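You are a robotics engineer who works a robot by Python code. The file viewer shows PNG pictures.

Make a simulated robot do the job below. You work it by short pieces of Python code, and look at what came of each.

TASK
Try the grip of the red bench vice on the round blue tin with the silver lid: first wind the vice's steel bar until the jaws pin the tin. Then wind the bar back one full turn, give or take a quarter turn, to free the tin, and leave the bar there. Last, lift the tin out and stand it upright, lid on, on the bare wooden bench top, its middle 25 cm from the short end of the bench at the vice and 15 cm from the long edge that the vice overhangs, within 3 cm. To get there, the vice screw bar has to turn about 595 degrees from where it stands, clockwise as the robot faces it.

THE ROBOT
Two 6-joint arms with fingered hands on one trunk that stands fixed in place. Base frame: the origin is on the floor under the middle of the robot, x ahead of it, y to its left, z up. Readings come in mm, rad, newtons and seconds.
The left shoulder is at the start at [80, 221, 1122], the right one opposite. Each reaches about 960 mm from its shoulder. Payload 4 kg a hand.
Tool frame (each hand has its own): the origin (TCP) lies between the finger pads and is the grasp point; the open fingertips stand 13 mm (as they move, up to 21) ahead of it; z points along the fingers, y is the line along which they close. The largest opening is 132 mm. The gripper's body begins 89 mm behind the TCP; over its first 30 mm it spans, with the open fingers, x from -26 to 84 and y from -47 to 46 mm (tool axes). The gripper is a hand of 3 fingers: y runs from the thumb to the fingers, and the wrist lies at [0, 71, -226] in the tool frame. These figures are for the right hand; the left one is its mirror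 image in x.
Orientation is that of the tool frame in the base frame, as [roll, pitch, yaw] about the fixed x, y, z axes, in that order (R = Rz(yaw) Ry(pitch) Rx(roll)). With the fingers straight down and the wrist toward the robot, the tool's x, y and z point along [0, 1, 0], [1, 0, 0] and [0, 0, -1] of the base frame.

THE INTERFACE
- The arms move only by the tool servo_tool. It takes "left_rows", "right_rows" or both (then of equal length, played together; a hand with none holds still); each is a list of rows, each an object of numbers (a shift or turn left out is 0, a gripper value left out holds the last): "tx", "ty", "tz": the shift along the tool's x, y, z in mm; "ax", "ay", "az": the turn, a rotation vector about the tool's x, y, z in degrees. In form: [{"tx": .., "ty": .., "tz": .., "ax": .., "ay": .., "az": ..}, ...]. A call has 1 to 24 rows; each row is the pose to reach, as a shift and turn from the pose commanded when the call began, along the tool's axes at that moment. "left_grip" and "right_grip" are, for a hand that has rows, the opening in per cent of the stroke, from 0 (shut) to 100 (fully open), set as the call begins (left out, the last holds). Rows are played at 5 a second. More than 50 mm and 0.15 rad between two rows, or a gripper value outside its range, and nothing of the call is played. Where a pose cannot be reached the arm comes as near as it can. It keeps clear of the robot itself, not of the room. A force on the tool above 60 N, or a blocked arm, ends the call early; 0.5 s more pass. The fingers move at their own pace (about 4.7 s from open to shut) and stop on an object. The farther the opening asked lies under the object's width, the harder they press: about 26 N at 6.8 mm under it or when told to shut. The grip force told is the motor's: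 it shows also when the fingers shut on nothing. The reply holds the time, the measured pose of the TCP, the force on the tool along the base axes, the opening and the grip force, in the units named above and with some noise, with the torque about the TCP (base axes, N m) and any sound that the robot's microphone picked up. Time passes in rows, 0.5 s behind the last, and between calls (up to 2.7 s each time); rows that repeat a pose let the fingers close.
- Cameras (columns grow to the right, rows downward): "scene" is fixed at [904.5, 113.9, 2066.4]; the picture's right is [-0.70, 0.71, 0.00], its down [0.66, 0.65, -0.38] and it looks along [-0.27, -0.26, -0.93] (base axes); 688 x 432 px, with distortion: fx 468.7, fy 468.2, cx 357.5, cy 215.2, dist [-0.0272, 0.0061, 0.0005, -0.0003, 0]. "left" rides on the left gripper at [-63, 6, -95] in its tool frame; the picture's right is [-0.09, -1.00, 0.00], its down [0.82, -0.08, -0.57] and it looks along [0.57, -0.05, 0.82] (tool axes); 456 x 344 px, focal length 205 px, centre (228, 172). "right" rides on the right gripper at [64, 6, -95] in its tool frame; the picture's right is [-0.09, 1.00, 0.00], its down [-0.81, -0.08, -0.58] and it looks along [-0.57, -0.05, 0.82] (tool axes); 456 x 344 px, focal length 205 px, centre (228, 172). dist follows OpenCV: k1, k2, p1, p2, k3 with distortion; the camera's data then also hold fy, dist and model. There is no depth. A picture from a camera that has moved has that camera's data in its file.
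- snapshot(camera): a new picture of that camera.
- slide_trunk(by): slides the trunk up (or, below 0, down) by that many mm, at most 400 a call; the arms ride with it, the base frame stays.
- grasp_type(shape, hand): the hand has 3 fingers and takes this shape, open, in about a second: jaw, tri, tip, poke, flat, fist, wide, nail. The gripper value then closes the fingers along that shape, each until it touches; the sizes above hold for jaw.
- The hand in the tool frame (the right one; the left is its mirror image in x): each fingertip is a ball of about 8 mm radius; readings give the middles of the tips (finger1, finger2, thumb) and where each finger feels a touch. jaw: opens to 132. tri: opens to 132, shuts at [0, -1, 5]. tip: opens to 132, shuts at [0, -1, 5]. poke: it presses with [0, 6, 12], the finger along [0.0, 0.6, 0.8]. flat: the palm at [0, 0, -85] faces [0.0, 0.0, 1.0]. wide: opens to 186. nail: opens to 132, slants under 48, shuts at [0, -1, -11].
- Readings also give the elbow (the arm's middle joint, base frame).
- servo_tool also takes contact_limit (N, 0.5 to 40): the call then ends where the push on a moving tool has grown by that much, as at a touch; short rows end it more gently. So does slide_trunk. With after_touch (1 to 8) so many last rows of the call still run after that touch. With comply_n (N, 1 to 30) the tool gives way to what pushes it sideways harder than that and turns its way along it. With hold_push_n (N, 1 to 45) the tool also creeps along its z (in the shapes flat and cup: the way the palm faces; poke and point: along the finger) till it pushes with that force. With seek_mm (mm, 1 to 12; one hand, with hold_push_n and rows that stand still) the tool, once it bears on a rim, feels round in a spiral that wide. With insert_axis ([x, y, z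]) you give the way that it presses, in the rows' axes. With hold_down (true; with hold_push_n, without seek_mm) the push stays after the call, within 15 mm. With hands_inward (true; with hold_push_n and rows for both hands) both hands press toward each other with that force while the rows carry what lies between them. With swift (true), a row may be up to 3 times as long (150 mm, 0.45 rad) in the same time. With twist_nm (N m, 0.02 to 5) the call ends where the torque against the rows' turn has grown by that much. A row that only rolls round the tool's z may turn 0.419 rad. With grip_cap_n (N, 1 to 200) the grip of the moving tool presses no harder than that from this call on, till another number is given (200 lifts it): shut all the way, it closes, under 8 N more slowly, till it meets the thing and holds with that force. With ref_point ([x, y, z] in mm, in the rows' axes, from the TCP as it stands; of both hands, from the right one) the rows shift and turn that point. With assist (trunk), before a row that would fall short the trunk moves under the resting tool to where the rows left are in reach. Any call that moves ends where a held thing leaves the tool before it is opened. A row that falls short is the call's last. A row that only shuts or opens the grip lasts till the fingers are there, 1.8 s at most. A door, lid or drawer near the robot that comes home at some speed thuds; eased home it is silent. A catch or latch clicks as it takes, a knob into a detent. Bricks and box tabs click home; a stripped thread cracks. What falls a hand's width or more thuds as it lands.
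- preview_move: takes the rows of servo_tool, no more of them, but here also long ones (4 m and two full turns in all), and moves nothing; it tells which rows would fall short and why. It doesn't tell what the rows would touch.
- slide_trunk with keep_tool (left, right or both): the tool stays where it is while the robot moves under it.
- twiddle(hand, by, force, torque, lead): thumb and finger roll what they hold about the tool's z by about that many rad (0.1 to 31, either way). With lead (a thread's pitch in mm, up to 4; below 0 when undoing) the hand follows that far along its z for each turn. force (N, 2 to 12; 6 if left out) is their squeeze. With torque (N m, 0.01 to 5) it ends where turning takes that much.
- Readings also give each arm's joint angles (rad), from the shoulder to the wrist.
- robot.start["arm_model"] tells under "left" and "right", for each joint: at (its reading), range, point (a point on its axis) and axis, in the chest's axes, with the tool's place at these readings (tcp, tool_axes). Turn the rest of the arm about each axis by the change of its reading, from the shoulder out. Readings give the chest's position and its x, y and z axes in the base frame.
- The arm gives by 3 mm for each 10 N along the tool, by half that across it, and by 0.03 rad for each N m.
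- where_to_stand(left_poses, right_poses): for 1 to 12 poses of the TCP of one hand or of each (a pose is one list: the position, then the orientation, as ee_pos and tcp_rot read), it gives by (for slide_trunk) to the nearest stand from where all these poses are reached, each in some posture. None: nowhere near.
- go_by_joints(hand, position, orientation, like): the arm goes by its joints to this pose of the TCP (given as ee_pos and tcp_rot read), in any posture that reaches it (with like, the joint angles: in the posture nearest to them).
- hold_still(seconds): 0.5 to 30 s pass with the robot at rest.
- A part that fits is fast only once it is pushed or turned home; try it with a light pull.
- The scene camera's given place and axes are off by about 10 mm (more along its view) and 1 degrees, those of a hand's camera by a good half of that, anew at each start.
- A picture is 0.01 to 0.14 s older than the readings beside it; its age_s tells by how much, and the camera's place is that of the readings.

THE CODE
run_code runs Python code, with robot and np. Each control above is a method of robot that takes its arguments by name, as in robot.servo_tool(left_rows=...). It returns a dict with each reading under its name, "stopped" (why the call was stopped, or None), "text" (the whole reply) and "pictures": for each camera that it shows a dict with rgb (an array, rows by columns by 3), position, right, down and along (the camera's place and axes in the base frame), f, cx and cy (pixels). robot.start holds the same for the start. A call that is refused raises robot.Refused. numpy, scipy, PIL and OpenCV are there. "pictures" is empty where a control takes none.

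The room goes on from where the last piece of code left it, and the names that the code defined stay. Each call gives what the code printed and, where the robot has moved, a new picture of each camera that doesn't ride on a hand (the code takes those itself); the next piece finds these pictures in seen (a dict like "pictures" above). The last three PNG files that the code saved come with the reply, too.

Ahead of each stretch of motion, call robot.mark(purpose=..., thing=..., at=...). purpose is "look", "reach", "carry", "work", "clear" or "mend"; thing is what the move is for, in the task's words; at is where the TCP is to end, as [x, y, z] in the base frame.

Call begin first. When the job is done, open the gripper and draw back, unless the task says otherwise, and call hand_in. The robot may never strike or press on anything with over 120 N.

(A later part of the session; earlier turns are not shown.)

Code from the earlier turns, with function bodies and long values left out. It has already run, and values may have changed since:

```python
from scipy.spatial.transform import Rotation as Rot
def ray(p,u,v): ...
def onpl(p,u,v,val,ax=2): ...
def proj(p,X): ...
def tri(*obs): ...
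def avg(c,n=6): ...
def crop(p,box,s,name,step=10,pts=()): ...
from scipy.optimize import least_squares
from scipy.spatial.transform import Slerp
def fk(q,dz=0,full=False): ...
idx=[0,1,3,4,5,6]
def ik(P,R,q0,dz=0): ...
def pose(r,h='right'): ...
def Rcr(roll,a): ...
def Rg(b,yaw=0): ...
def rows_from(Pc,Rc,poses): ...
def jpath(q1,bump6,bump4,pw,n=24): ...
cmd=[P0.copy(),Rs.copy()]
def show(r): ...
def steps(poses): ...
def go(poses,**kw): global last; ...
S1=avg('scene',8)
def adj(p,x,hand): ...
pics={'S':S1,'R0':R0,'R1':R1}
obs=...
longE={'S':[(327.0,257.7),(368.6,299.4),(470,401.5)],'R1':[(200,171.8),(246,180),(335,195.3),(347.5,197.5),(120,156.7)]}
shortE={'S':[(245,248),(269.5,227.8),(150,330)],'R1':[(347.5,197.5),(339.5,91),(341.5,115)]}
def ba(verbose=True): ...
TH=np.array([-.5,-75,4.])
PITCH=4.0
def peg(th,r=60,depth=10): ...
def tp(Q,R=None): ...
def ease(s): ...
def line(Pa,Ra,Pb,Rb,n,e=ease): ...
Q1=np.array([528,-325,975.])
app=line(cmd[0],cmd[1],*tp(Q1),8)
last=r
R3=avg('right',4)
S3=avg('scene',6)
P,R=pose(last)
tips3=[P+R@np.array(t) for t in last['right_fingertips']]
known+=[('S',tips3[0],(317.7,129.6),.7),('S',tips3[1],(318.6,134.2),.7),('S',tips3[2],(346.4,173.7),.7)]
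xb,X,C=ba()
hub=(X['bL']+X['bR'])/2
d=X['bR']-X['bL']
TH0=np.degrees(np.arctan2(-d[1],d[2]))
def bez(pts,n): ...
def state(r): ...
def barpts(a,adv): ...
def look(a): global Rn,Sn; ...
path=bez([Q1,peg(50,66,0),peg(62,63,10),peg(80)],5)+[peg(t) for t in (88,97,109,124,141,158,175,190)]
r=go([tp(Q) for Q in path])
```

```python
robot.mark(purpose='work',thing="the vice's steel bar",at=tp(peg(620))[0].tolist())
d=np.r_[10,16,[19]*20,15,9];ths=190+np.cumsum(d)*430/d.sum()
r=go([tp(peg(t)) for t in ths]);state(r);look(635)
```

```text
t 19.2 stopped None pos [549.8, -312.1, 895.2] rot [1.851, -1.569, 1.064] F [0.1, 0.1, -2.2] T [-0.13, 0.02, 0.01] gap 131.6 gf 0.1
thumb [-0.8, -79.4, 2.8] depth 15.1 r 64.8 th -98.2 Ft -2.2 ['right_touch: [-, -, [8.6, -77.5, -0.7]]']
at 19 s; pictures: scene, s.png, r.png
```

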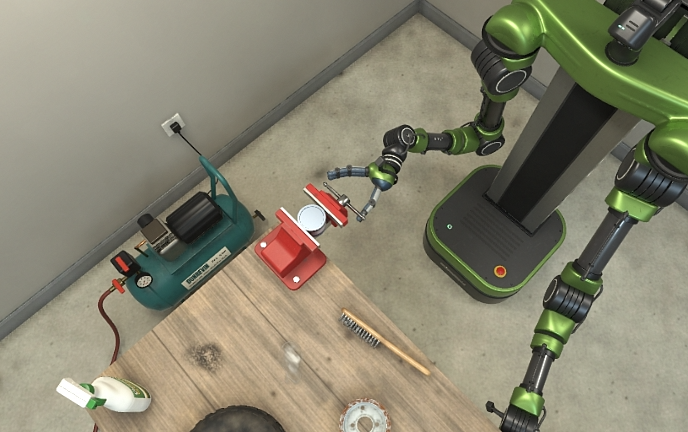

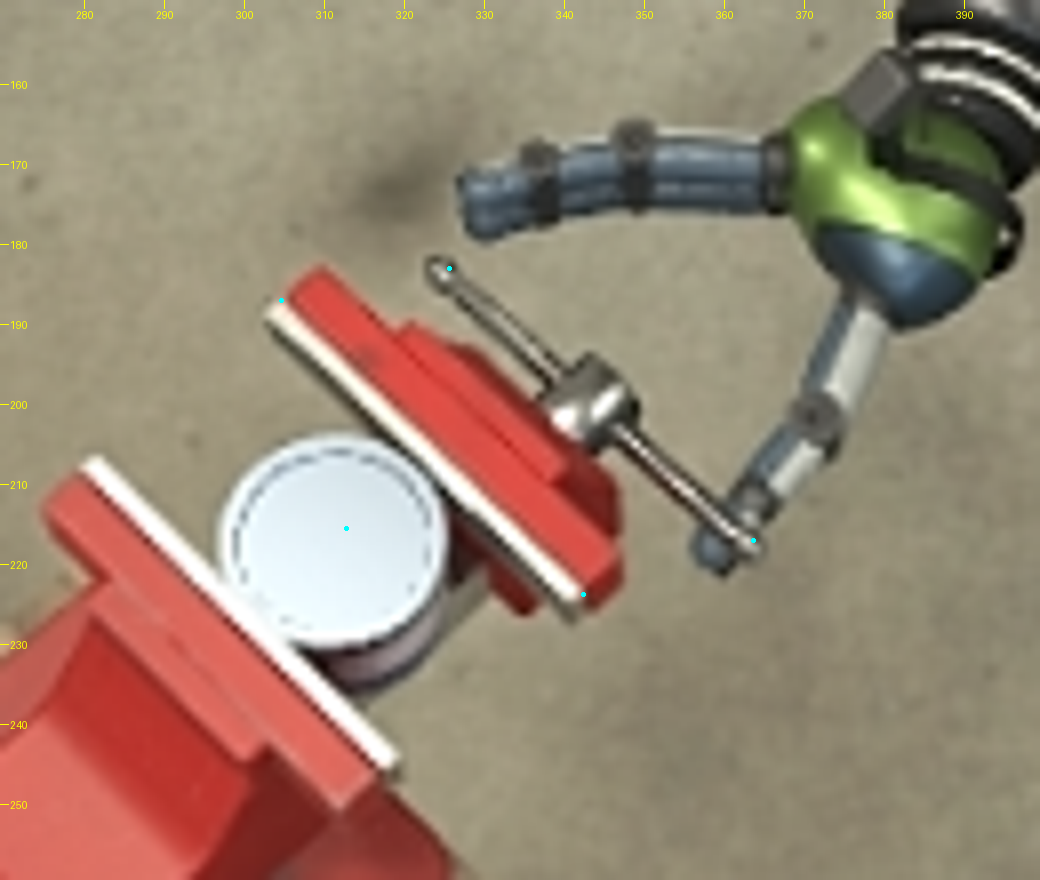

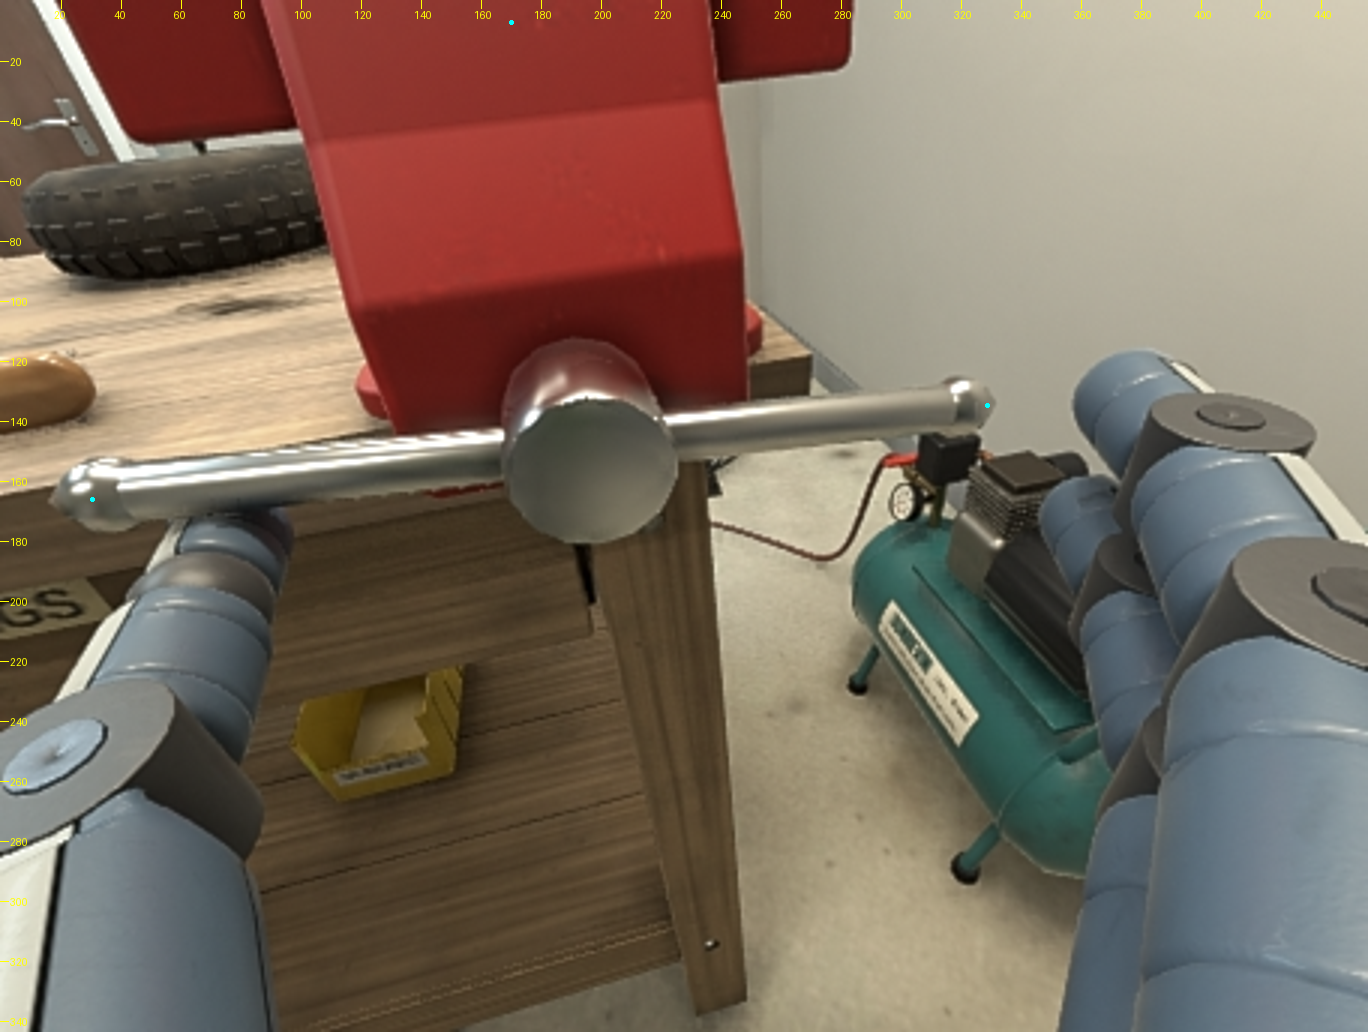

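```python
print(tri((Sn,324.3,183.2),(Rn,322,133.5)),tri((Sn,363,217.5),(Rn,33,164.5)))
S535,R535=Sn,Rn
PITCH=6.1
robot.mark(purpose='work',thing="the vice's steel bar",at=tp(peg(690))[0].tolist())
ths=np.arange(624,717,4)
r=go([tp(peg(t,60-min(3,i+1),11-max(0,3-i))) for i,t in enumerate(ths)],contact_limit=14);state(r);print(r['text'].split('\n')[0]);look(695)
```

```text
(array([ 565.095, -375.217,  896.667]), [1.9, 1.9]) (array([ 563.392, -224.343,  909.698]), [0.3, 0.3])
t 24.6 stopped None pos [555.5, -362.7, 962.5] rot [1.599, -1.564, 1.324] F [0.7, 9.8, -3.5] T [-0.19, 0.04, 0.09] gap 131.6 gf 0.2
thumb [0.0, -80.5, 2.1] depth 19.7 r 60.4 th -14.3 Ft -10.4 ['right_touch: [-, -, [0.3, -71.3, -3.7]]']
time: 24.6
at 25 s; pictures: scene, s.png, r.png
```

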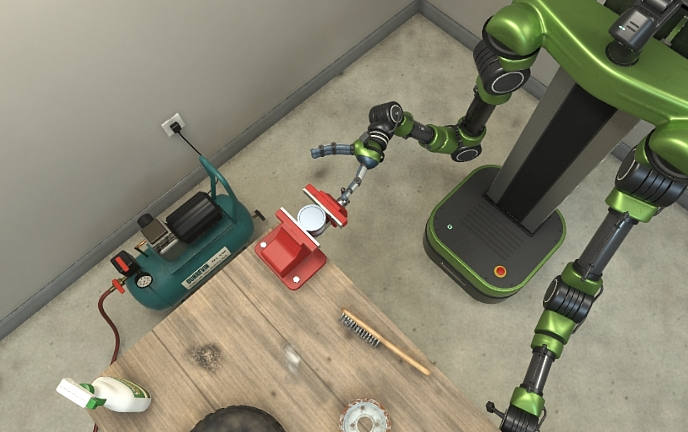

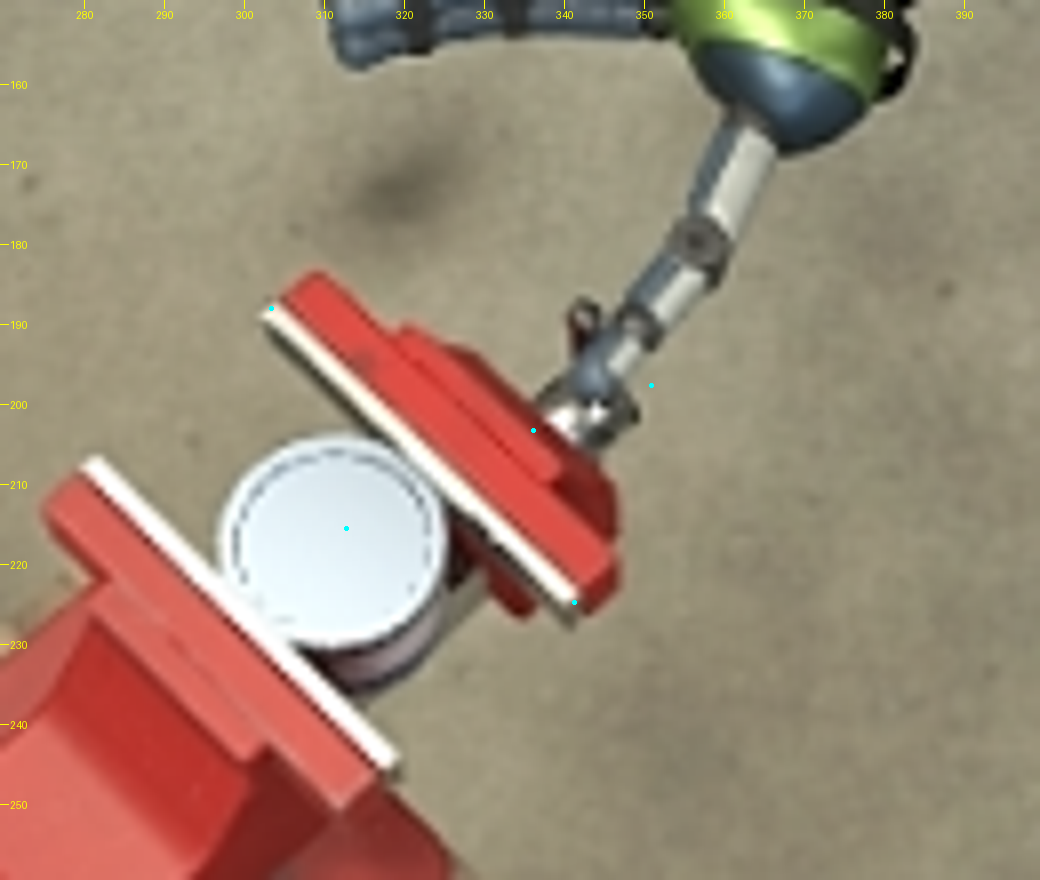

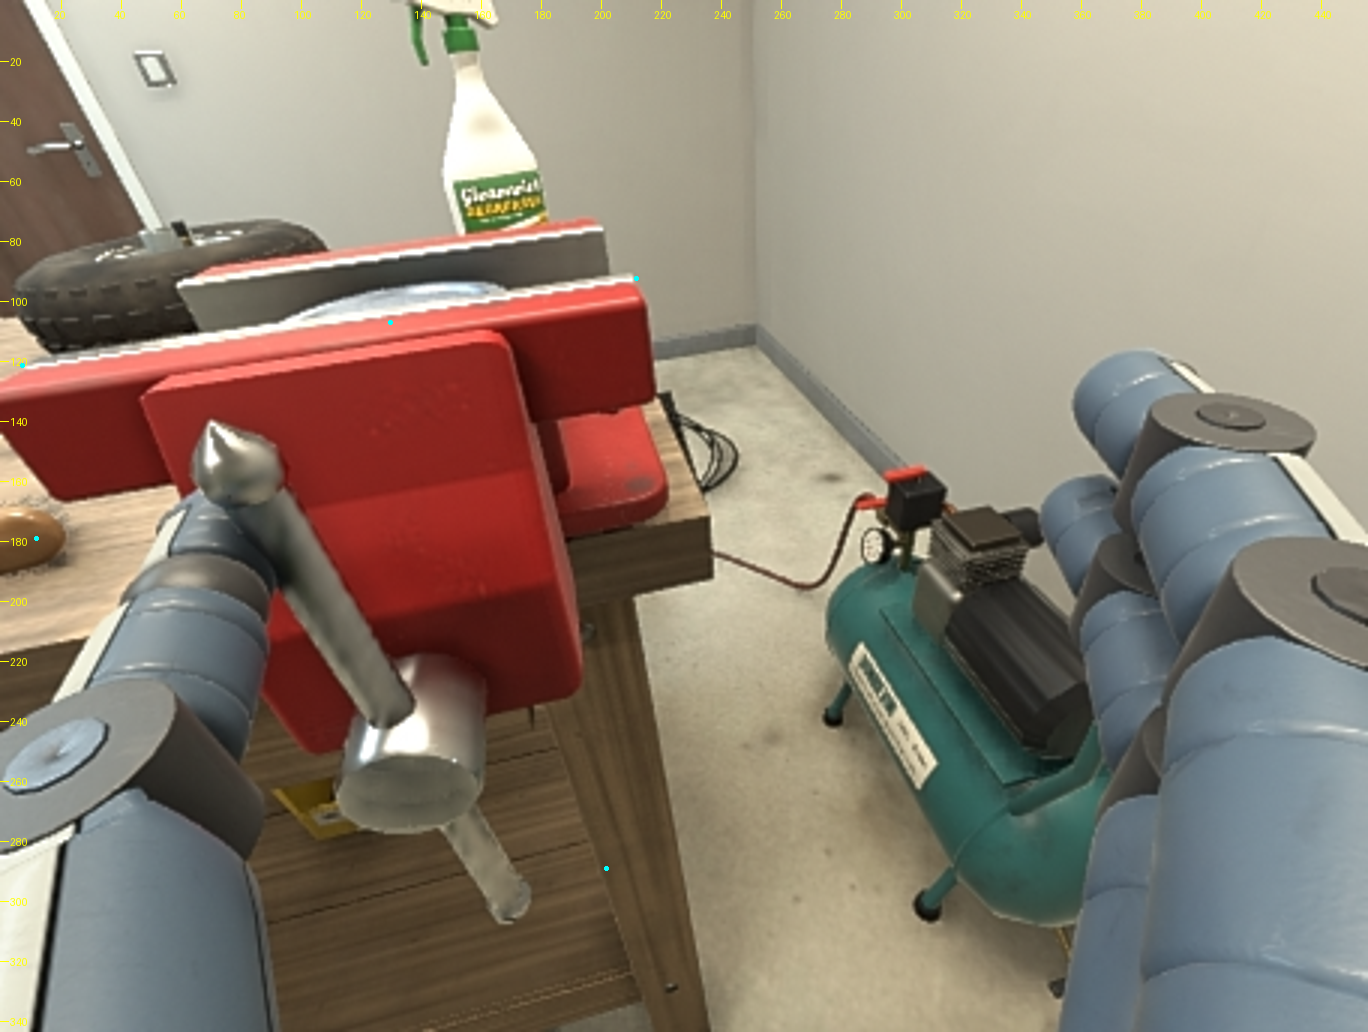

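```python
Spin,Rpin=Sn,Rn
def shift(A,B,c,rad,init=(0,0),ring=0):
    from scipy.ndimage import map_coordinates,gaussian_filter
    a=gaussian_filter(A['rgb'].astype(float).mean(2),.7);b=gaussian_filter(B['rgb'].astype(float).mean(2),.7)
    vv,uu=np.mgrid[:a.shape[0],:a.shape[1]];dd=np.hypot(uu-c[0],vv-c[1]);m=(dd<rad)&(dd>=ring);u,v=uu[m],vv[m]
    s=least_squares(lambda x:map_coordinates(b,[v+x[1],u+x[0]],order=3)*x[2]+x[3]-a[m],[*init,1,0],diff_step=None)
    return s.x[:2]
for nm,B in (('535',S535),('pin',Spin)):
    for what,c,rad,z,i in (('tin',(312.9,215.6),13,969,(-1.3,1.2)),('jaw',(310,185),6,979,(-2.5,2.3)),('fixed',(279,211),7,979,(0.01,0.01))):
        s=shift(S1,B,c,rad,i);print(nm,what,s,onpl(C['S'],*(np.array(c)+s),z)-onpl(C['S'],*c,z))
b,_=tri((Sn,342.5,189),(Rn,79,154));d=b-hub;print(b,np.degrees(np.arctan2(-d[1],d[2])))
```

```text
535 tin [-1.689  1.42 ] [ 5.679 -0.106  0.   ]
535 jaw [-2.528  2.477] [9.427 0.719 0.   ]
535 fixed [-0.002  0.008] [0.018 0.014 0.   ]
pin tin [-1.705  1.491] [5.836 0.009 0.   ]
pin jaw [-2.92   2.672] [10.521  0.429  0.   ]
pin fixed [-0.005 -0.001] [ 0.007 -0.011  0.   ]
[ 565.765 -298.462  978.247] -0.7948771649796371
at 25 s; pictures: none, as the robot has not moved
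```

```python
hop=[peg(705,58,9),peg(700,58,-3),peg(705,58,-15),peg(720,58,-19),peg(736,58,-15),peg(743,58,-3),peg(742,58,8),peg(738,58,10.5)]
robot.mark(purpose='reach',thing="the other side of the vice's steel bar",at=tp(hop[-1])[0].tolist())
r=go([tp(Q) for Q in hop]);state(r)
assert not r['stopped'] and np.linalg.norm(r['right_ft_force'])<5
robot.mark(purpose='work',thing="the vice's steel bar",at=tp(peg(364,58,10.5))[0].tolist())
d=np.r_[6,9,13,[17]*19,14,8];ths=738-np.cumsum(d)*(738-364)/d.sum()
r=go([tp(peg(t,58,10.5)) for t in ths]);state(r);look(348)
```

```text
t 26.7 stopped None pos [556.0, -389.7, 959.8] rot [-1.599, -1.568, -1.77] F [0.7, -0.3, 0.2] T [0.01, 0.03, 0.02] gap 131.6 gf 0.1
thumb [0.3, -75.2, 3.7] depth 21.3 r 59.6 th 17.4 Ft 0.2 []
t 31.9 stopped None pos [548.5, -375.8, 963.5] rot [-0.838, -1.569, -2.535] F [2.1, -1.5, -0.2] T [0.02, 0.03, -0.11] gap 131.3 gf 0.0
thumb [0.0, -76.4, 4.6] depth 15.2 r 60.2 th 2.8 Ft 1.5 ['right_touch: [-, -, [-1.7, -82.0, -7.0]]']
at 32 s; pictures: scene, s.png, r.png
```

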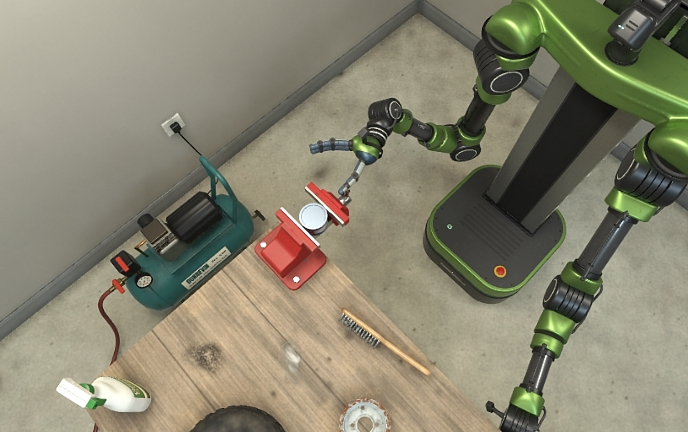

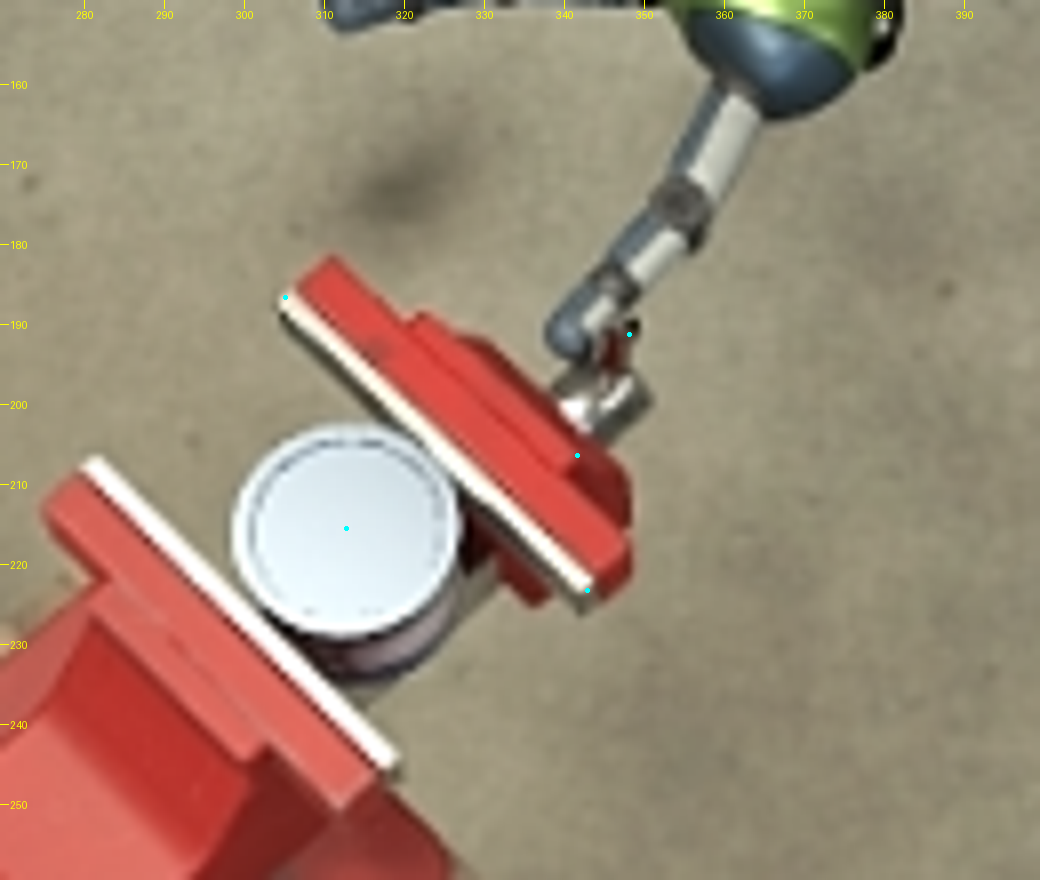

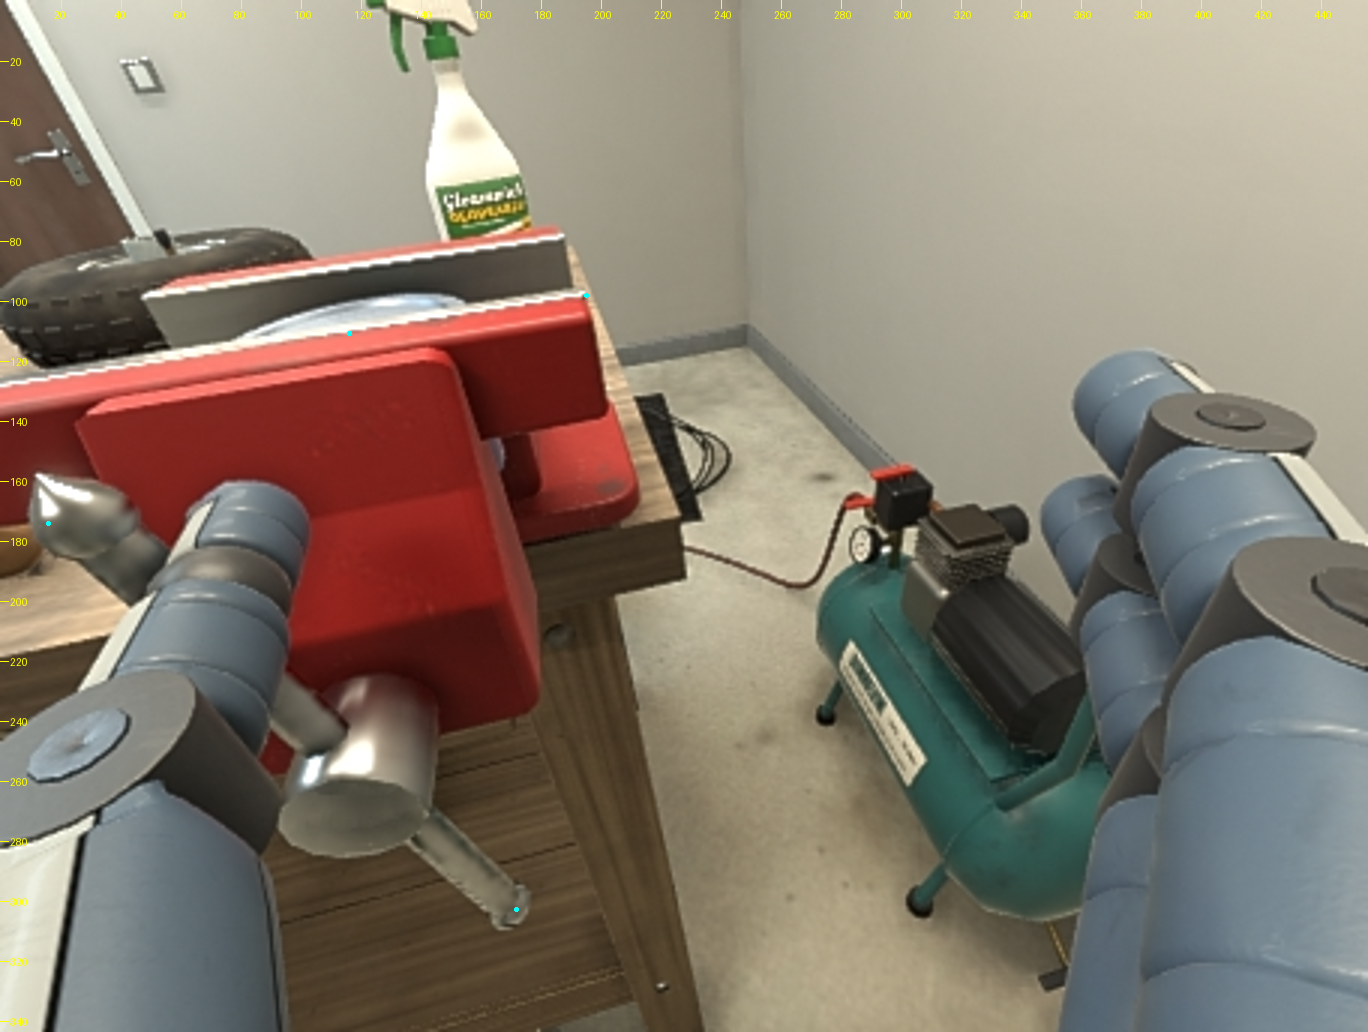

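```python
Sback=Sn
for what,c,rad,z,i in (('tin',(312.9,215.6),13,969,(0.1,-.1)),('jaw',(310,185),6,979,(-1.2,1.1))):
    s=shift(S1,Sback,c,rad,i);print(what,s,onpl(C['S'],*(np.array(c)+s),z)-onpl(C['S'],*c,z))
ring=lambda c,r,z,n=24:[np.array([c[0]+r*np.cos(a),c[1]+r*np.sin(a),z]) for a in np.linspace(0,2*np.pi,n,endpoint=False)]
crop(C['S'],(285,190,345,250),16,'s.png',10,ring(X['tin'],35.5,969)+ring(X['tin'],35,925))
qn=np.array(last['right_joint angles']);print(qn)
qg=np.array([.3,.5,0,1.7,-2.2,1.9,-1.4])
for b,yw in ((0,0),(6,0),(12,0),(0,-12),(6,-6)):
    for z in (950,1015):
        ok=[dz for dz in range(0,467,10) if ik(np.array([668,-300,z]),Rg(b,yw),qg,dz)[1]<.5]
        print('grasp',b,yw,z,(min(ok),max(ok)) if ok else None)
for b in (0,10):
  for yw in (0,-20,-40,-60,-80):
    for z in (880,):
        ok=[dz for dz in range(-100,467,20) if ik(np.array([849,-150,z]),Rg(b,yw),qg,dz)[1]<.5]
        print('place',b,yw,z,(min(ok),max(ok)) if ok else None)
```

```text
tin [-0.039  0.057] [0.176 0.047 0.   ]
jaw [-1.235  1.199] [4.589 0.328 0.   ]
[ 0.642 -0.042  0.     2.412 -1.911  1.253 -2.288]
grasp 0 0 950 (230, 440)
grasp 0 0 1015 (300, 460)
grasp 6 0 950 (210, 460)
grasp 6 0 1015 (270, 460)
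grasp 12 0 950 (180, 460)
grasp 12 0 1015 (240, 460)
grasp 0 -12 950 (160, 460)
grasp 0 -12 1015 (230, 460)
grasp 6 -6 950 (170, 460)
grasp 6 -6 1015 (240, 460)
place 0 0 880 None
place 0 -20 880 None
place 0 -40 880 None
place 0 -60 880 (-100, 120)
place 0 -80 880 None
place 10 0 880 None
place 10 -20 880 (-100, 120)
place 10 -40 880 (-100, 160)
place 10 -60 880 None
place 10 -80 880 None
at 32 s; pictures: s.png
```

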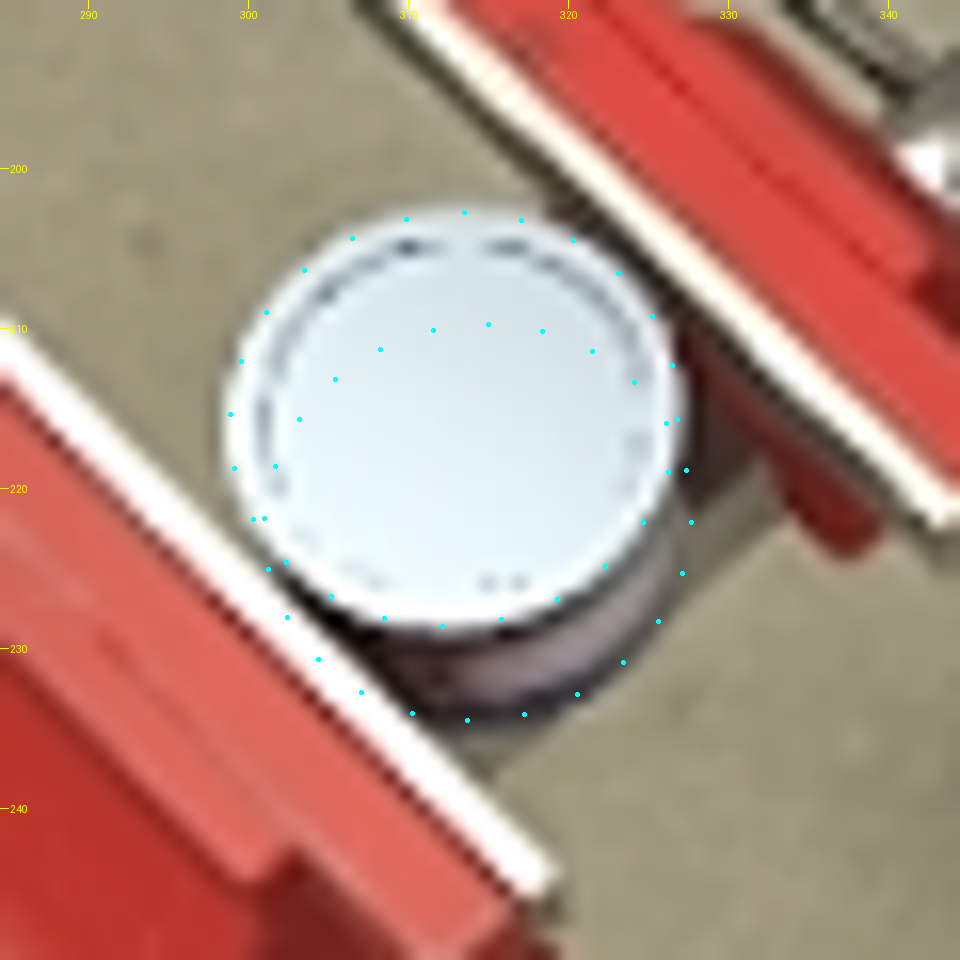

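```python
Pm=np.array([622,-312,1040.]);Rm=Rg(50)
n=12
def bezp(pts,s):
    p=np.array(pts,float)
    while len(p)>1:p=p[:-1]*(1-s)+p[1:]*s
    return p[0]
def curve(pts,Ra,Rb,n,rs=lambda s:s):
    sl=Slerp([0,1],Rot.from_matrix([Ra,Rb]))
    return [(bezp(pts,ease(s)),sl(np.clip(rs(ease(s)),0,1)).as_matrix()) for s in np.linspace(0,1,n+1)[1:]]
up=curve([cmd[0],cmd[0]+[0,-18,25],[560,-385,1050],Pm],cmd[1],Rm,n)
t=np.radians(-10.5);bar=[hub+[4.3,-r_*np.sin(t),r_*np.cos(t)] for r_ in range(20,83,2)]
for P,R in up:
    th=[P+R@(TH+(np.array([0,-30,-85])-TH)*s) for s in np.linspace(0,1,30)]
    print(P.round(),round(min(np.linalg.norm(a-b) for a in th for b in bar),1),end=' | ')
print(steps(up))
PL,RL=pose(last,'left');ql=np.array(last['left_joint angles'])
ax=np.array([np.sin(ql[0]),-np.cos(ql[0]),0]);sh=np.array([79,221,1122.])
Rl=Rot.from_rotvec(-ax*.18).as_matrix();PL2,RL2=sh+Rl@(PL-sh),Rl@RL
print(PL2,[(PL2+RL2@np.array(t)).round() for t in last['left_fingertips']+[[0,71,-226]]])
lrows=rows_from(PL,RL,line(PL,RL,PL2,RL2,n))
print(robot.preview_move(right_rows=rows_from(*cmd,up),left_rows=lrows)['text'])
q=qn
for P,R in up:q,e=ik(P,R,q)
for dz in (0,90,180,270):q,e=ik(Pm,Rm,q,dz);print(q[idx],e)
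```

```text
[ 550. -378.  966.] 19.6 | [ 550. -381.  972.] 22.7 | [ 551. -383.  981.] 25.8 | [ 553. -384.  991.] 27.9 | [ 557. -382. 1003.] 30.7 | [ 563. -378. 1014.] 36.2 | [ 570. -371. 1024.] 43.8 | [ 579. -361. 1033.] 52.9 | [ 590. -349. 1038.] 62.9 | [ 602. -336. 1041.] 73.0 | [ 613. -323. 1041.] 82.3 | [ 622. -312. 1040.] 89.9 | (np.float64(17.72577978956529), 0.07589247315407527)
[588.14  410.177 483.034] [array([660., 397., 498.]), array([660., 422., 501.]), array([517., 412., 458.]), array([591., 383., 718.])]
every row is in reach
left fingertips at the last pose, as now bent (base frame): [[660.0, 398.0, 499.0], [660.0, 422.0, 502.0], [517.0, 412.0, 458.0]]
right fingertips at the last pose, as now bent (base frame): [[632.0, -386.0, 1047.0], [617.0, -386.0, 1029.0], [624.0, -235.0, 1039.0]]
[ 0.412  0.723  2.154 -2.022  1.985 -1.35 ] 6.509684014678505e-14
[ 0.412  0.495  2.168 -2.094  1.884 -1.552] 7.412143061333225e-13
[ 0.412  0.301  2.116 -2.147  1.755 -1.768] 1.2711459612330815e-13
[ 0.412  0.16   2.    -2.172  1.611 -1.984] 4.593069899595042e-13
at 32 s; pictures: scene
```

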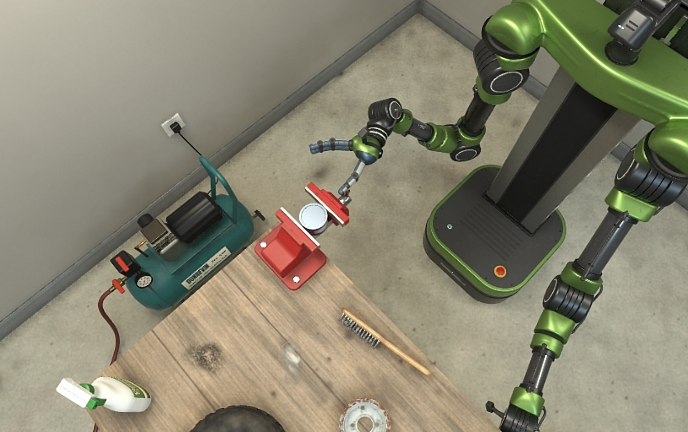

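```python
Rl=Rot.from_rotvec(-ax*.2).as_matrix();PL2,RL2=sh+Rl@(PL-sh),Rl@RL
lrows=rows_from(PL,RL,line(PL,RL,PL2,RL2,n))
robot.mark(purpose='reach',thing="the round blue tin",at=[668,-300,950])
r=go(up,left_rows=lrows,right_grip=76)
pl,rl=pose(r,'left');lt=np.array([pl+rl@np.array(t) for t in r['left_fingertips']]);print(lt,r['left_ft_force'],r['chest position'])
assert not r['stopped'] and lt[:,0].max()<665
R4=avg('right',3);crop(adj(R4,xb[6:12],1),(0,0,456,344),3,'r.png',20,ring(X['tin'],35.5,969)+barpts(349.5,4.4))
L4=avg('left',2);crop(L4,(0,0,456,344),2,'l.png',50)
```

```text
t 35.7 stopped None pos [619.9, -311.0, 1041.2] rot [-3.138, -0.873, -0.006] F [-1.2, -0.4, -0.6] T [-0.01, 0.01, -0.02] gap 100.8 gf 0.1
[[649.589 394.288 488.659]
 [648.997 419.117 490.607]
 [505.802 408.752 450.433]] [-0.8, 0.5, 1.2] [3.3, -0.6, 1121.8]
at 36 s; pictures: scene, r.png, l.png
```

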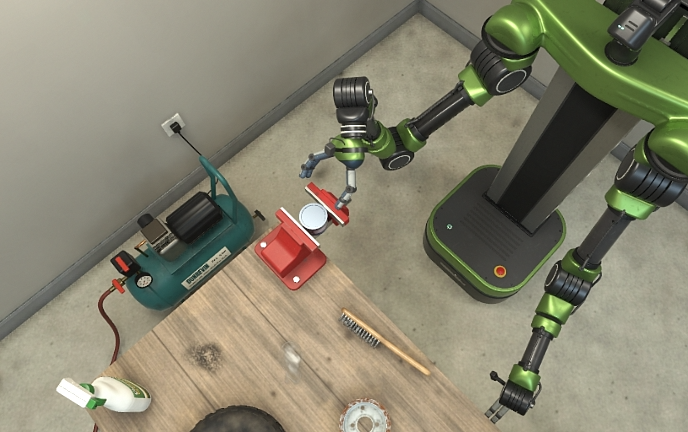

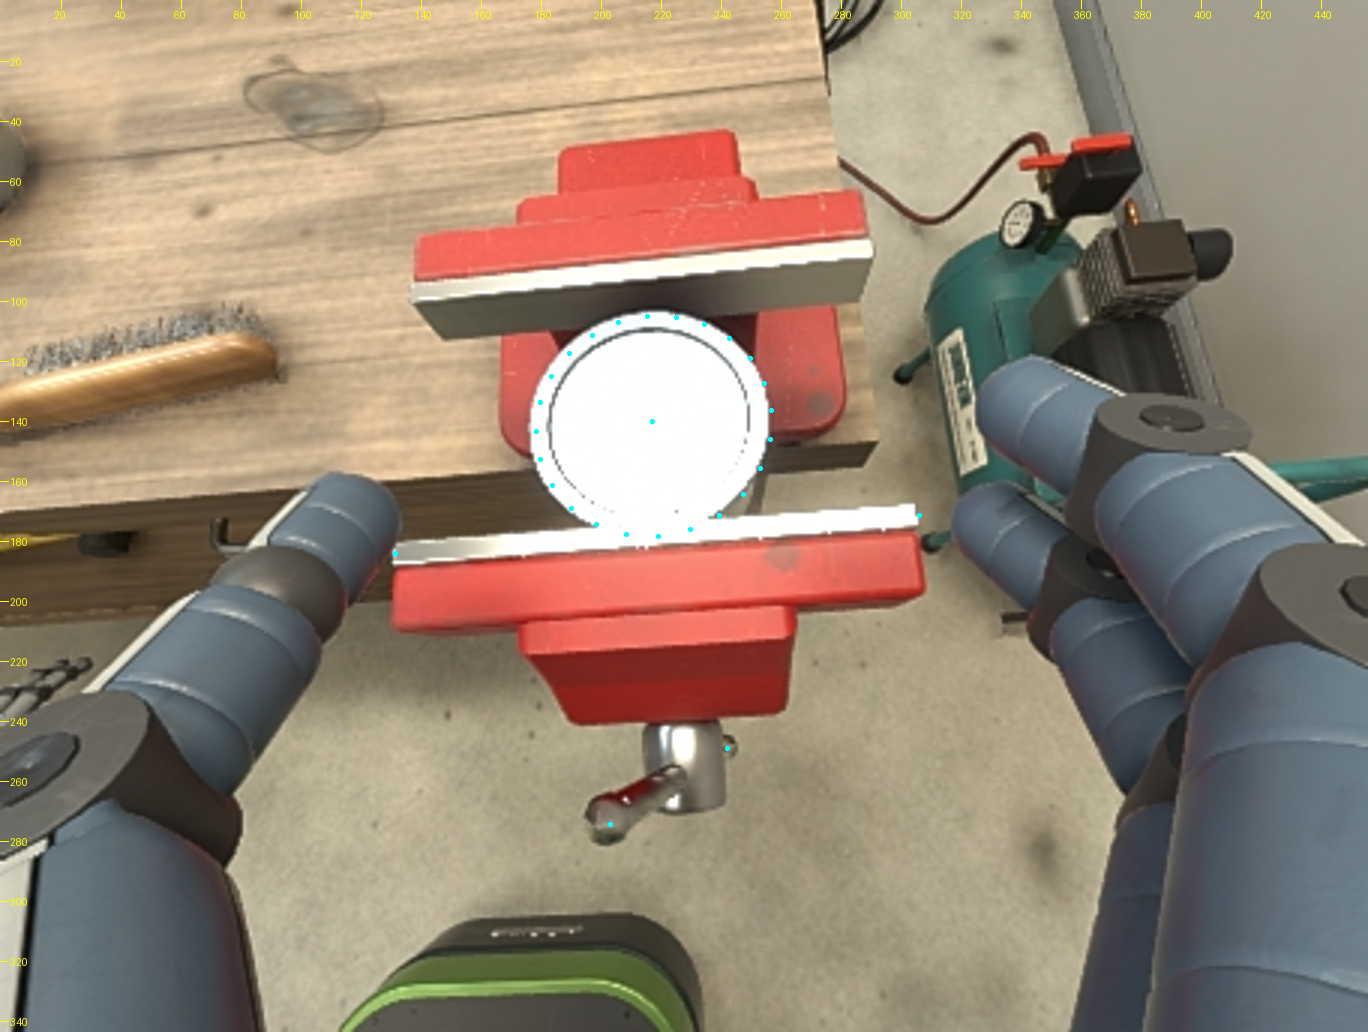

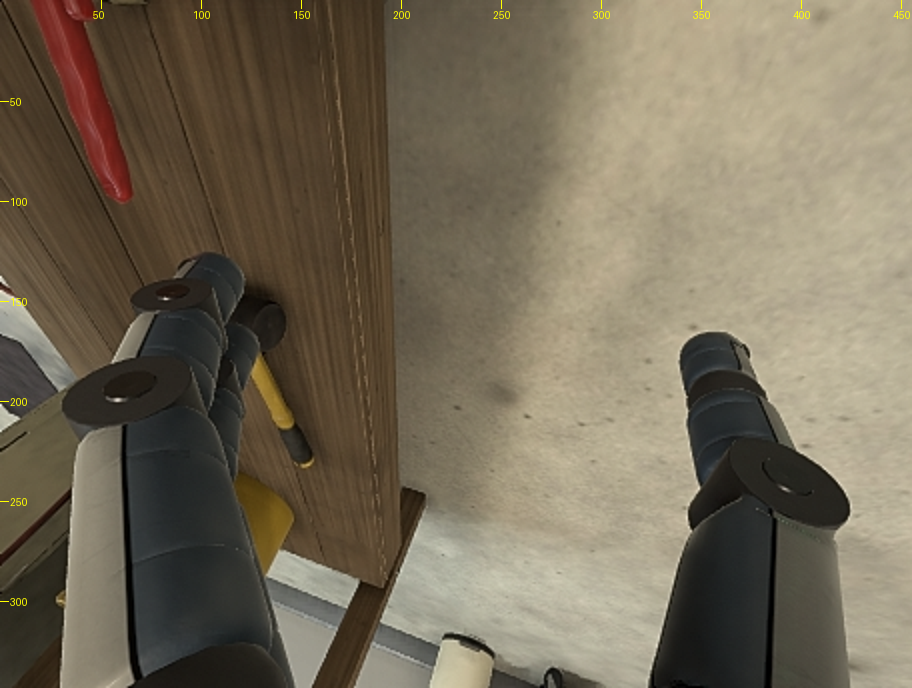

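```python
r=robot.slide_trunk(by=270,keep_tool='right');last=r;print(r['text'])
cmd[0],cmd[1]=pose(r)
RG_=Rg(9);G=np.array([668.3,-300,951.])
dn=curve([cmd[0],[655,-304,1040],[668,-300,1030],[668.3,-300,1000]],cmd[1],RG_,9)
print(steps(dn));print(robot.preview_move(right_rows=rows_from(*cmd,dn+[(G,RG_)]))['text'])
```

```text
time: 40.3
left_ee_pos: [575.0, 406.7, 742.9]
left_tcp_rot: [2.863, -0.108, 1.586]
left_ft_force: [-0.4, 0.3, -0.5]
left_wrist_torque: [0.01, 0.01, 0.0]
left_finger_gap: 131.9
left_grip_force: 0.1
left_shape: jaw
left_fingertips: [[-12.2, 73.9, 4.8], [12.7, 73.4, 5.4], [-0.3, -75.1, 3.2]]
left_joint angles: [0.312, 0.433, 0.0, 0.99, -0.22, -1.792, -0.284]
left_elbow: [262.1, 280.6, 1063.6]
right_ee_pos: [620.2, -310.8, 1041.4]
right_tcp_rot: [-3.141, -0.873, -0.004]
right_ft_force: [0.8, 0.4, 0.1]
right_wrist_torque: [0.01, -0.01, -0.04]
right_finger_gap: 100.8
right_grip_force: 0.0
right_shape: jaw
right_fingertips: [[11.6, 57.8, 4.6], [-12.3, 57.9, 5.0], [-0.1, -59.5, 3.4]]
right_joint angles: [0.415, 0.152, 0.0, 2.014, -2.171, 1.613, -1.977]
right_elbow: [165.4, -261.5, 1030.0]
trunk travel left (down, up): [-644.0, 196.0]
chest position: [3.3, -1.0, 1391.5]
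chest axes: [[1.0, 0.0, -0.0025], [0.0, 1.0, -0.0001], [0.0025, 0.0001, 1.0]]
(np.float64(9.6508154461575), 0.09918915293642422)
every row is in reach
right fingertips at the last pose, as now bent (base frame): [[682.0, -359.0, 948.0], [658.0, -359.0, 944.0], [669.0, -242.0, 947.0]]
at 40 s; pictures: scene
```

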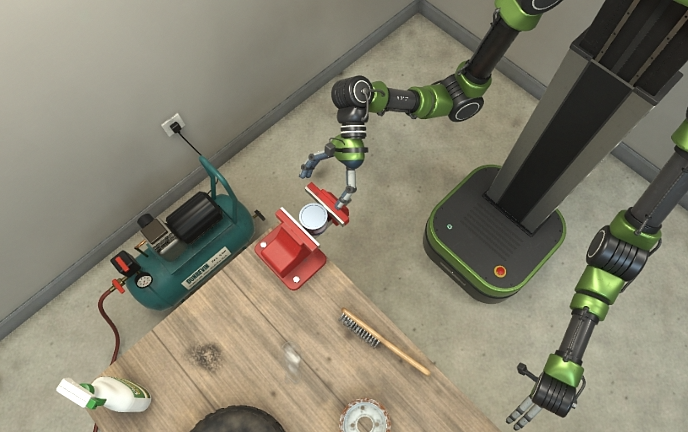

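```python
G=np.array([667.8,-300.3,950.])
sl=Slerp([0,1],Rot.from_matrix([cmd[1],RG_]))
pts=[cmd[0],[650,-304,1042],[667.8,-300.3,1030],[667.8,-300.3,998]]
dn=[(bezp(pts,s),sl(a).as_matrix()) for s,a in zip([.06,.16,.29,.43,.58,.72,.86,1],[.08,.22,.39,.56,.72,.86,.96,1])]+[(G+[0,0,h],RG_) for h in (35,22,11,3,0)]
print(steps(dn))
robot.mark(purpose='reach',thing="the round blue tin",at=G.tolist())
r=go(dn,right_grip=70);print(r['right_fingertips'],r.get('right_touch'))
R5=avg('right',3);crop(adj(R5,xb[6:12],1),(0,0,456,344),3,'r.png',20,ring(X['tin'],35.5,969))
```

```text
(np.float64(13.0), 0.12170803686545585)
t 43.3 stopped None pos [668.8, -301.9, 949.6] rot [3.138, -0.155, 0.005] F [0.3, 0.4, -0.6] T [-0.01, 0.01, -0.01] gap 91.1 gf 0.0
[[12.0, 53.9, 5.0], [-12.0, 53.4, 4.9], [0.0, -54.7, 4.3]] None
at 43 s; pictures: scene, r.png
```

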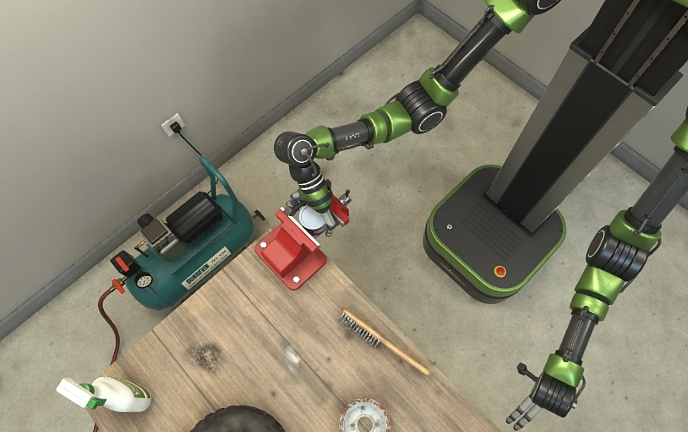

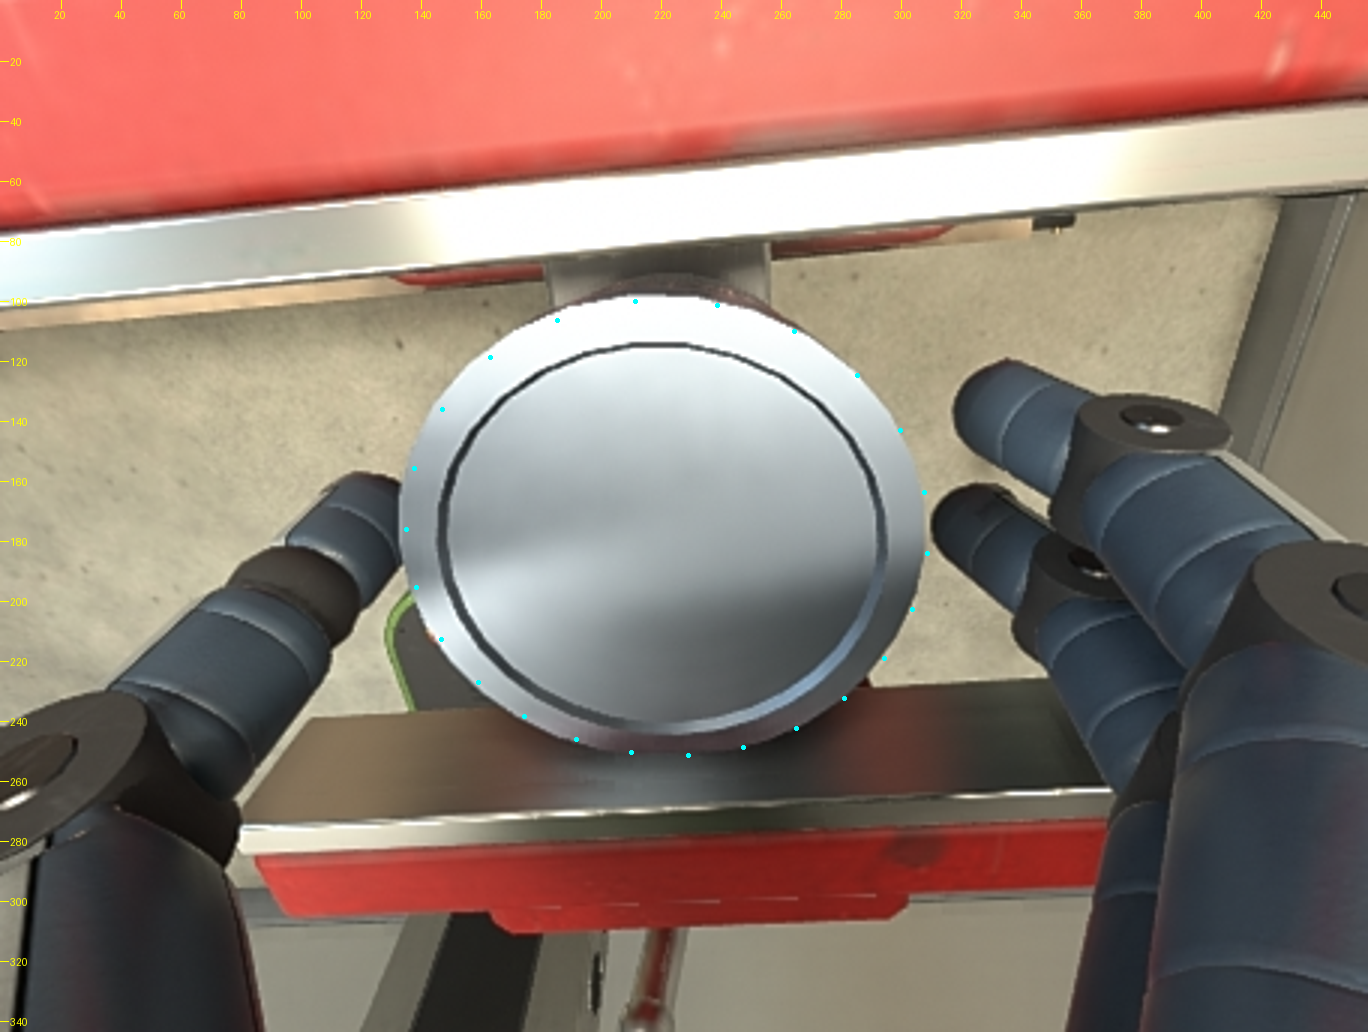

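```python
G2=G+[0,1,0]
robot.mark(purpose='reach',thing="the round blue tin",at=G2.tolist())
r=go([(G2,RG_)]*5,right_grip=0,grip_cap_n=16);print(r['right_fingertips'],r.get('right_touch'),r.get('right_mean force'))
R6=avg('right',3);crop(adj(R6,xb[6:12],1),(0,0,456,344),2,'r.png',20,ring(X['tin'],35.5,969))
K=xb[12:15];T=K+[150,250,0];print(T)
Sn=adj(avg('scene',4),xb[:6],0);crop(Sn,(200,180,440,400),4,'s.png',20,ring(T,36,T[2]))
for yw in (-20,-30,-40,-50):
    for z in (1020,940,881):
        ok=[dz for dz in range(0,467,10) if ik(np.array([T[0],T[1],z]),Rg(9,yw),qg,dz)[1]<.5]
        print(yw,z,(min(ok),max(ok)) if ok else None,ik(np.array([T[0],T[1],z]),Rg(9,yw),qg,z-770)[0][idx])
```

```text
t 44.8 stopped None pos [668.5, -299.7, 950.2] rot [3.138, -0.155, 0.005] F [0.2, -0.3, -0.3] T [-0.01, 0.0, -0.02] gap 61.6 gf 16.0
[[12.5, 40.5, 5.3], [-11.9, 38.7, 5.6], [-0.2, -38.6, 4.0]] [[10.7, 35.0, 5.0], [-9.8, 33.0, 6.3], [1.1, -31.9, 4.4]] [-0.08, 0.22, 0.02]
[ 848.733 -149.404  855.187]
-20 1020 (0, 240) [-0.025  1.291  0.212 -2.492  1.159 -1.417]
-20 940 (0, 160) [-0.025  1.291  0.212 -2.492  1.159 -1.417]
-20 881 (0, 100) [-0.025  1.291  0.212 -2.492  1.159 -1.417]
-30 1020 (0, 280) [-0.04   1.163  0.478 -2.594  1.169 -1.16 ]
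-30 940 (0, 200) [-0.04   1.163  0.478 -2.594  1.169 -1.16 ]
-30 881 (0, 140) [-0.04   1.163  0.478 -2.594  1.169 -1.16 ]
-40 1020 (0, 300) [-0.058  1.112  0.581 -2.7    1.124 -0.947]
-40 940 (0, 220) [-0.058  1.112  0.581 -2.7    1.124 -0.947]
-40 881 (0, 160) [-0.058  1.112  0.581 -2.7    1.124 -0.947]
-50 1020 (0, 320) [-0.077  1.088  0.629 -2.822  1.075 -0.737]
-50 940 (0, 240) [-0.077  1.088  0.629 -2.822  1.075 -0.737]
-50 881 (0, 180) [-0.077  1.088  0.629 -2.822  1.075 -0.737]
at 45 s; pictures: scene, r.png, s.png
```

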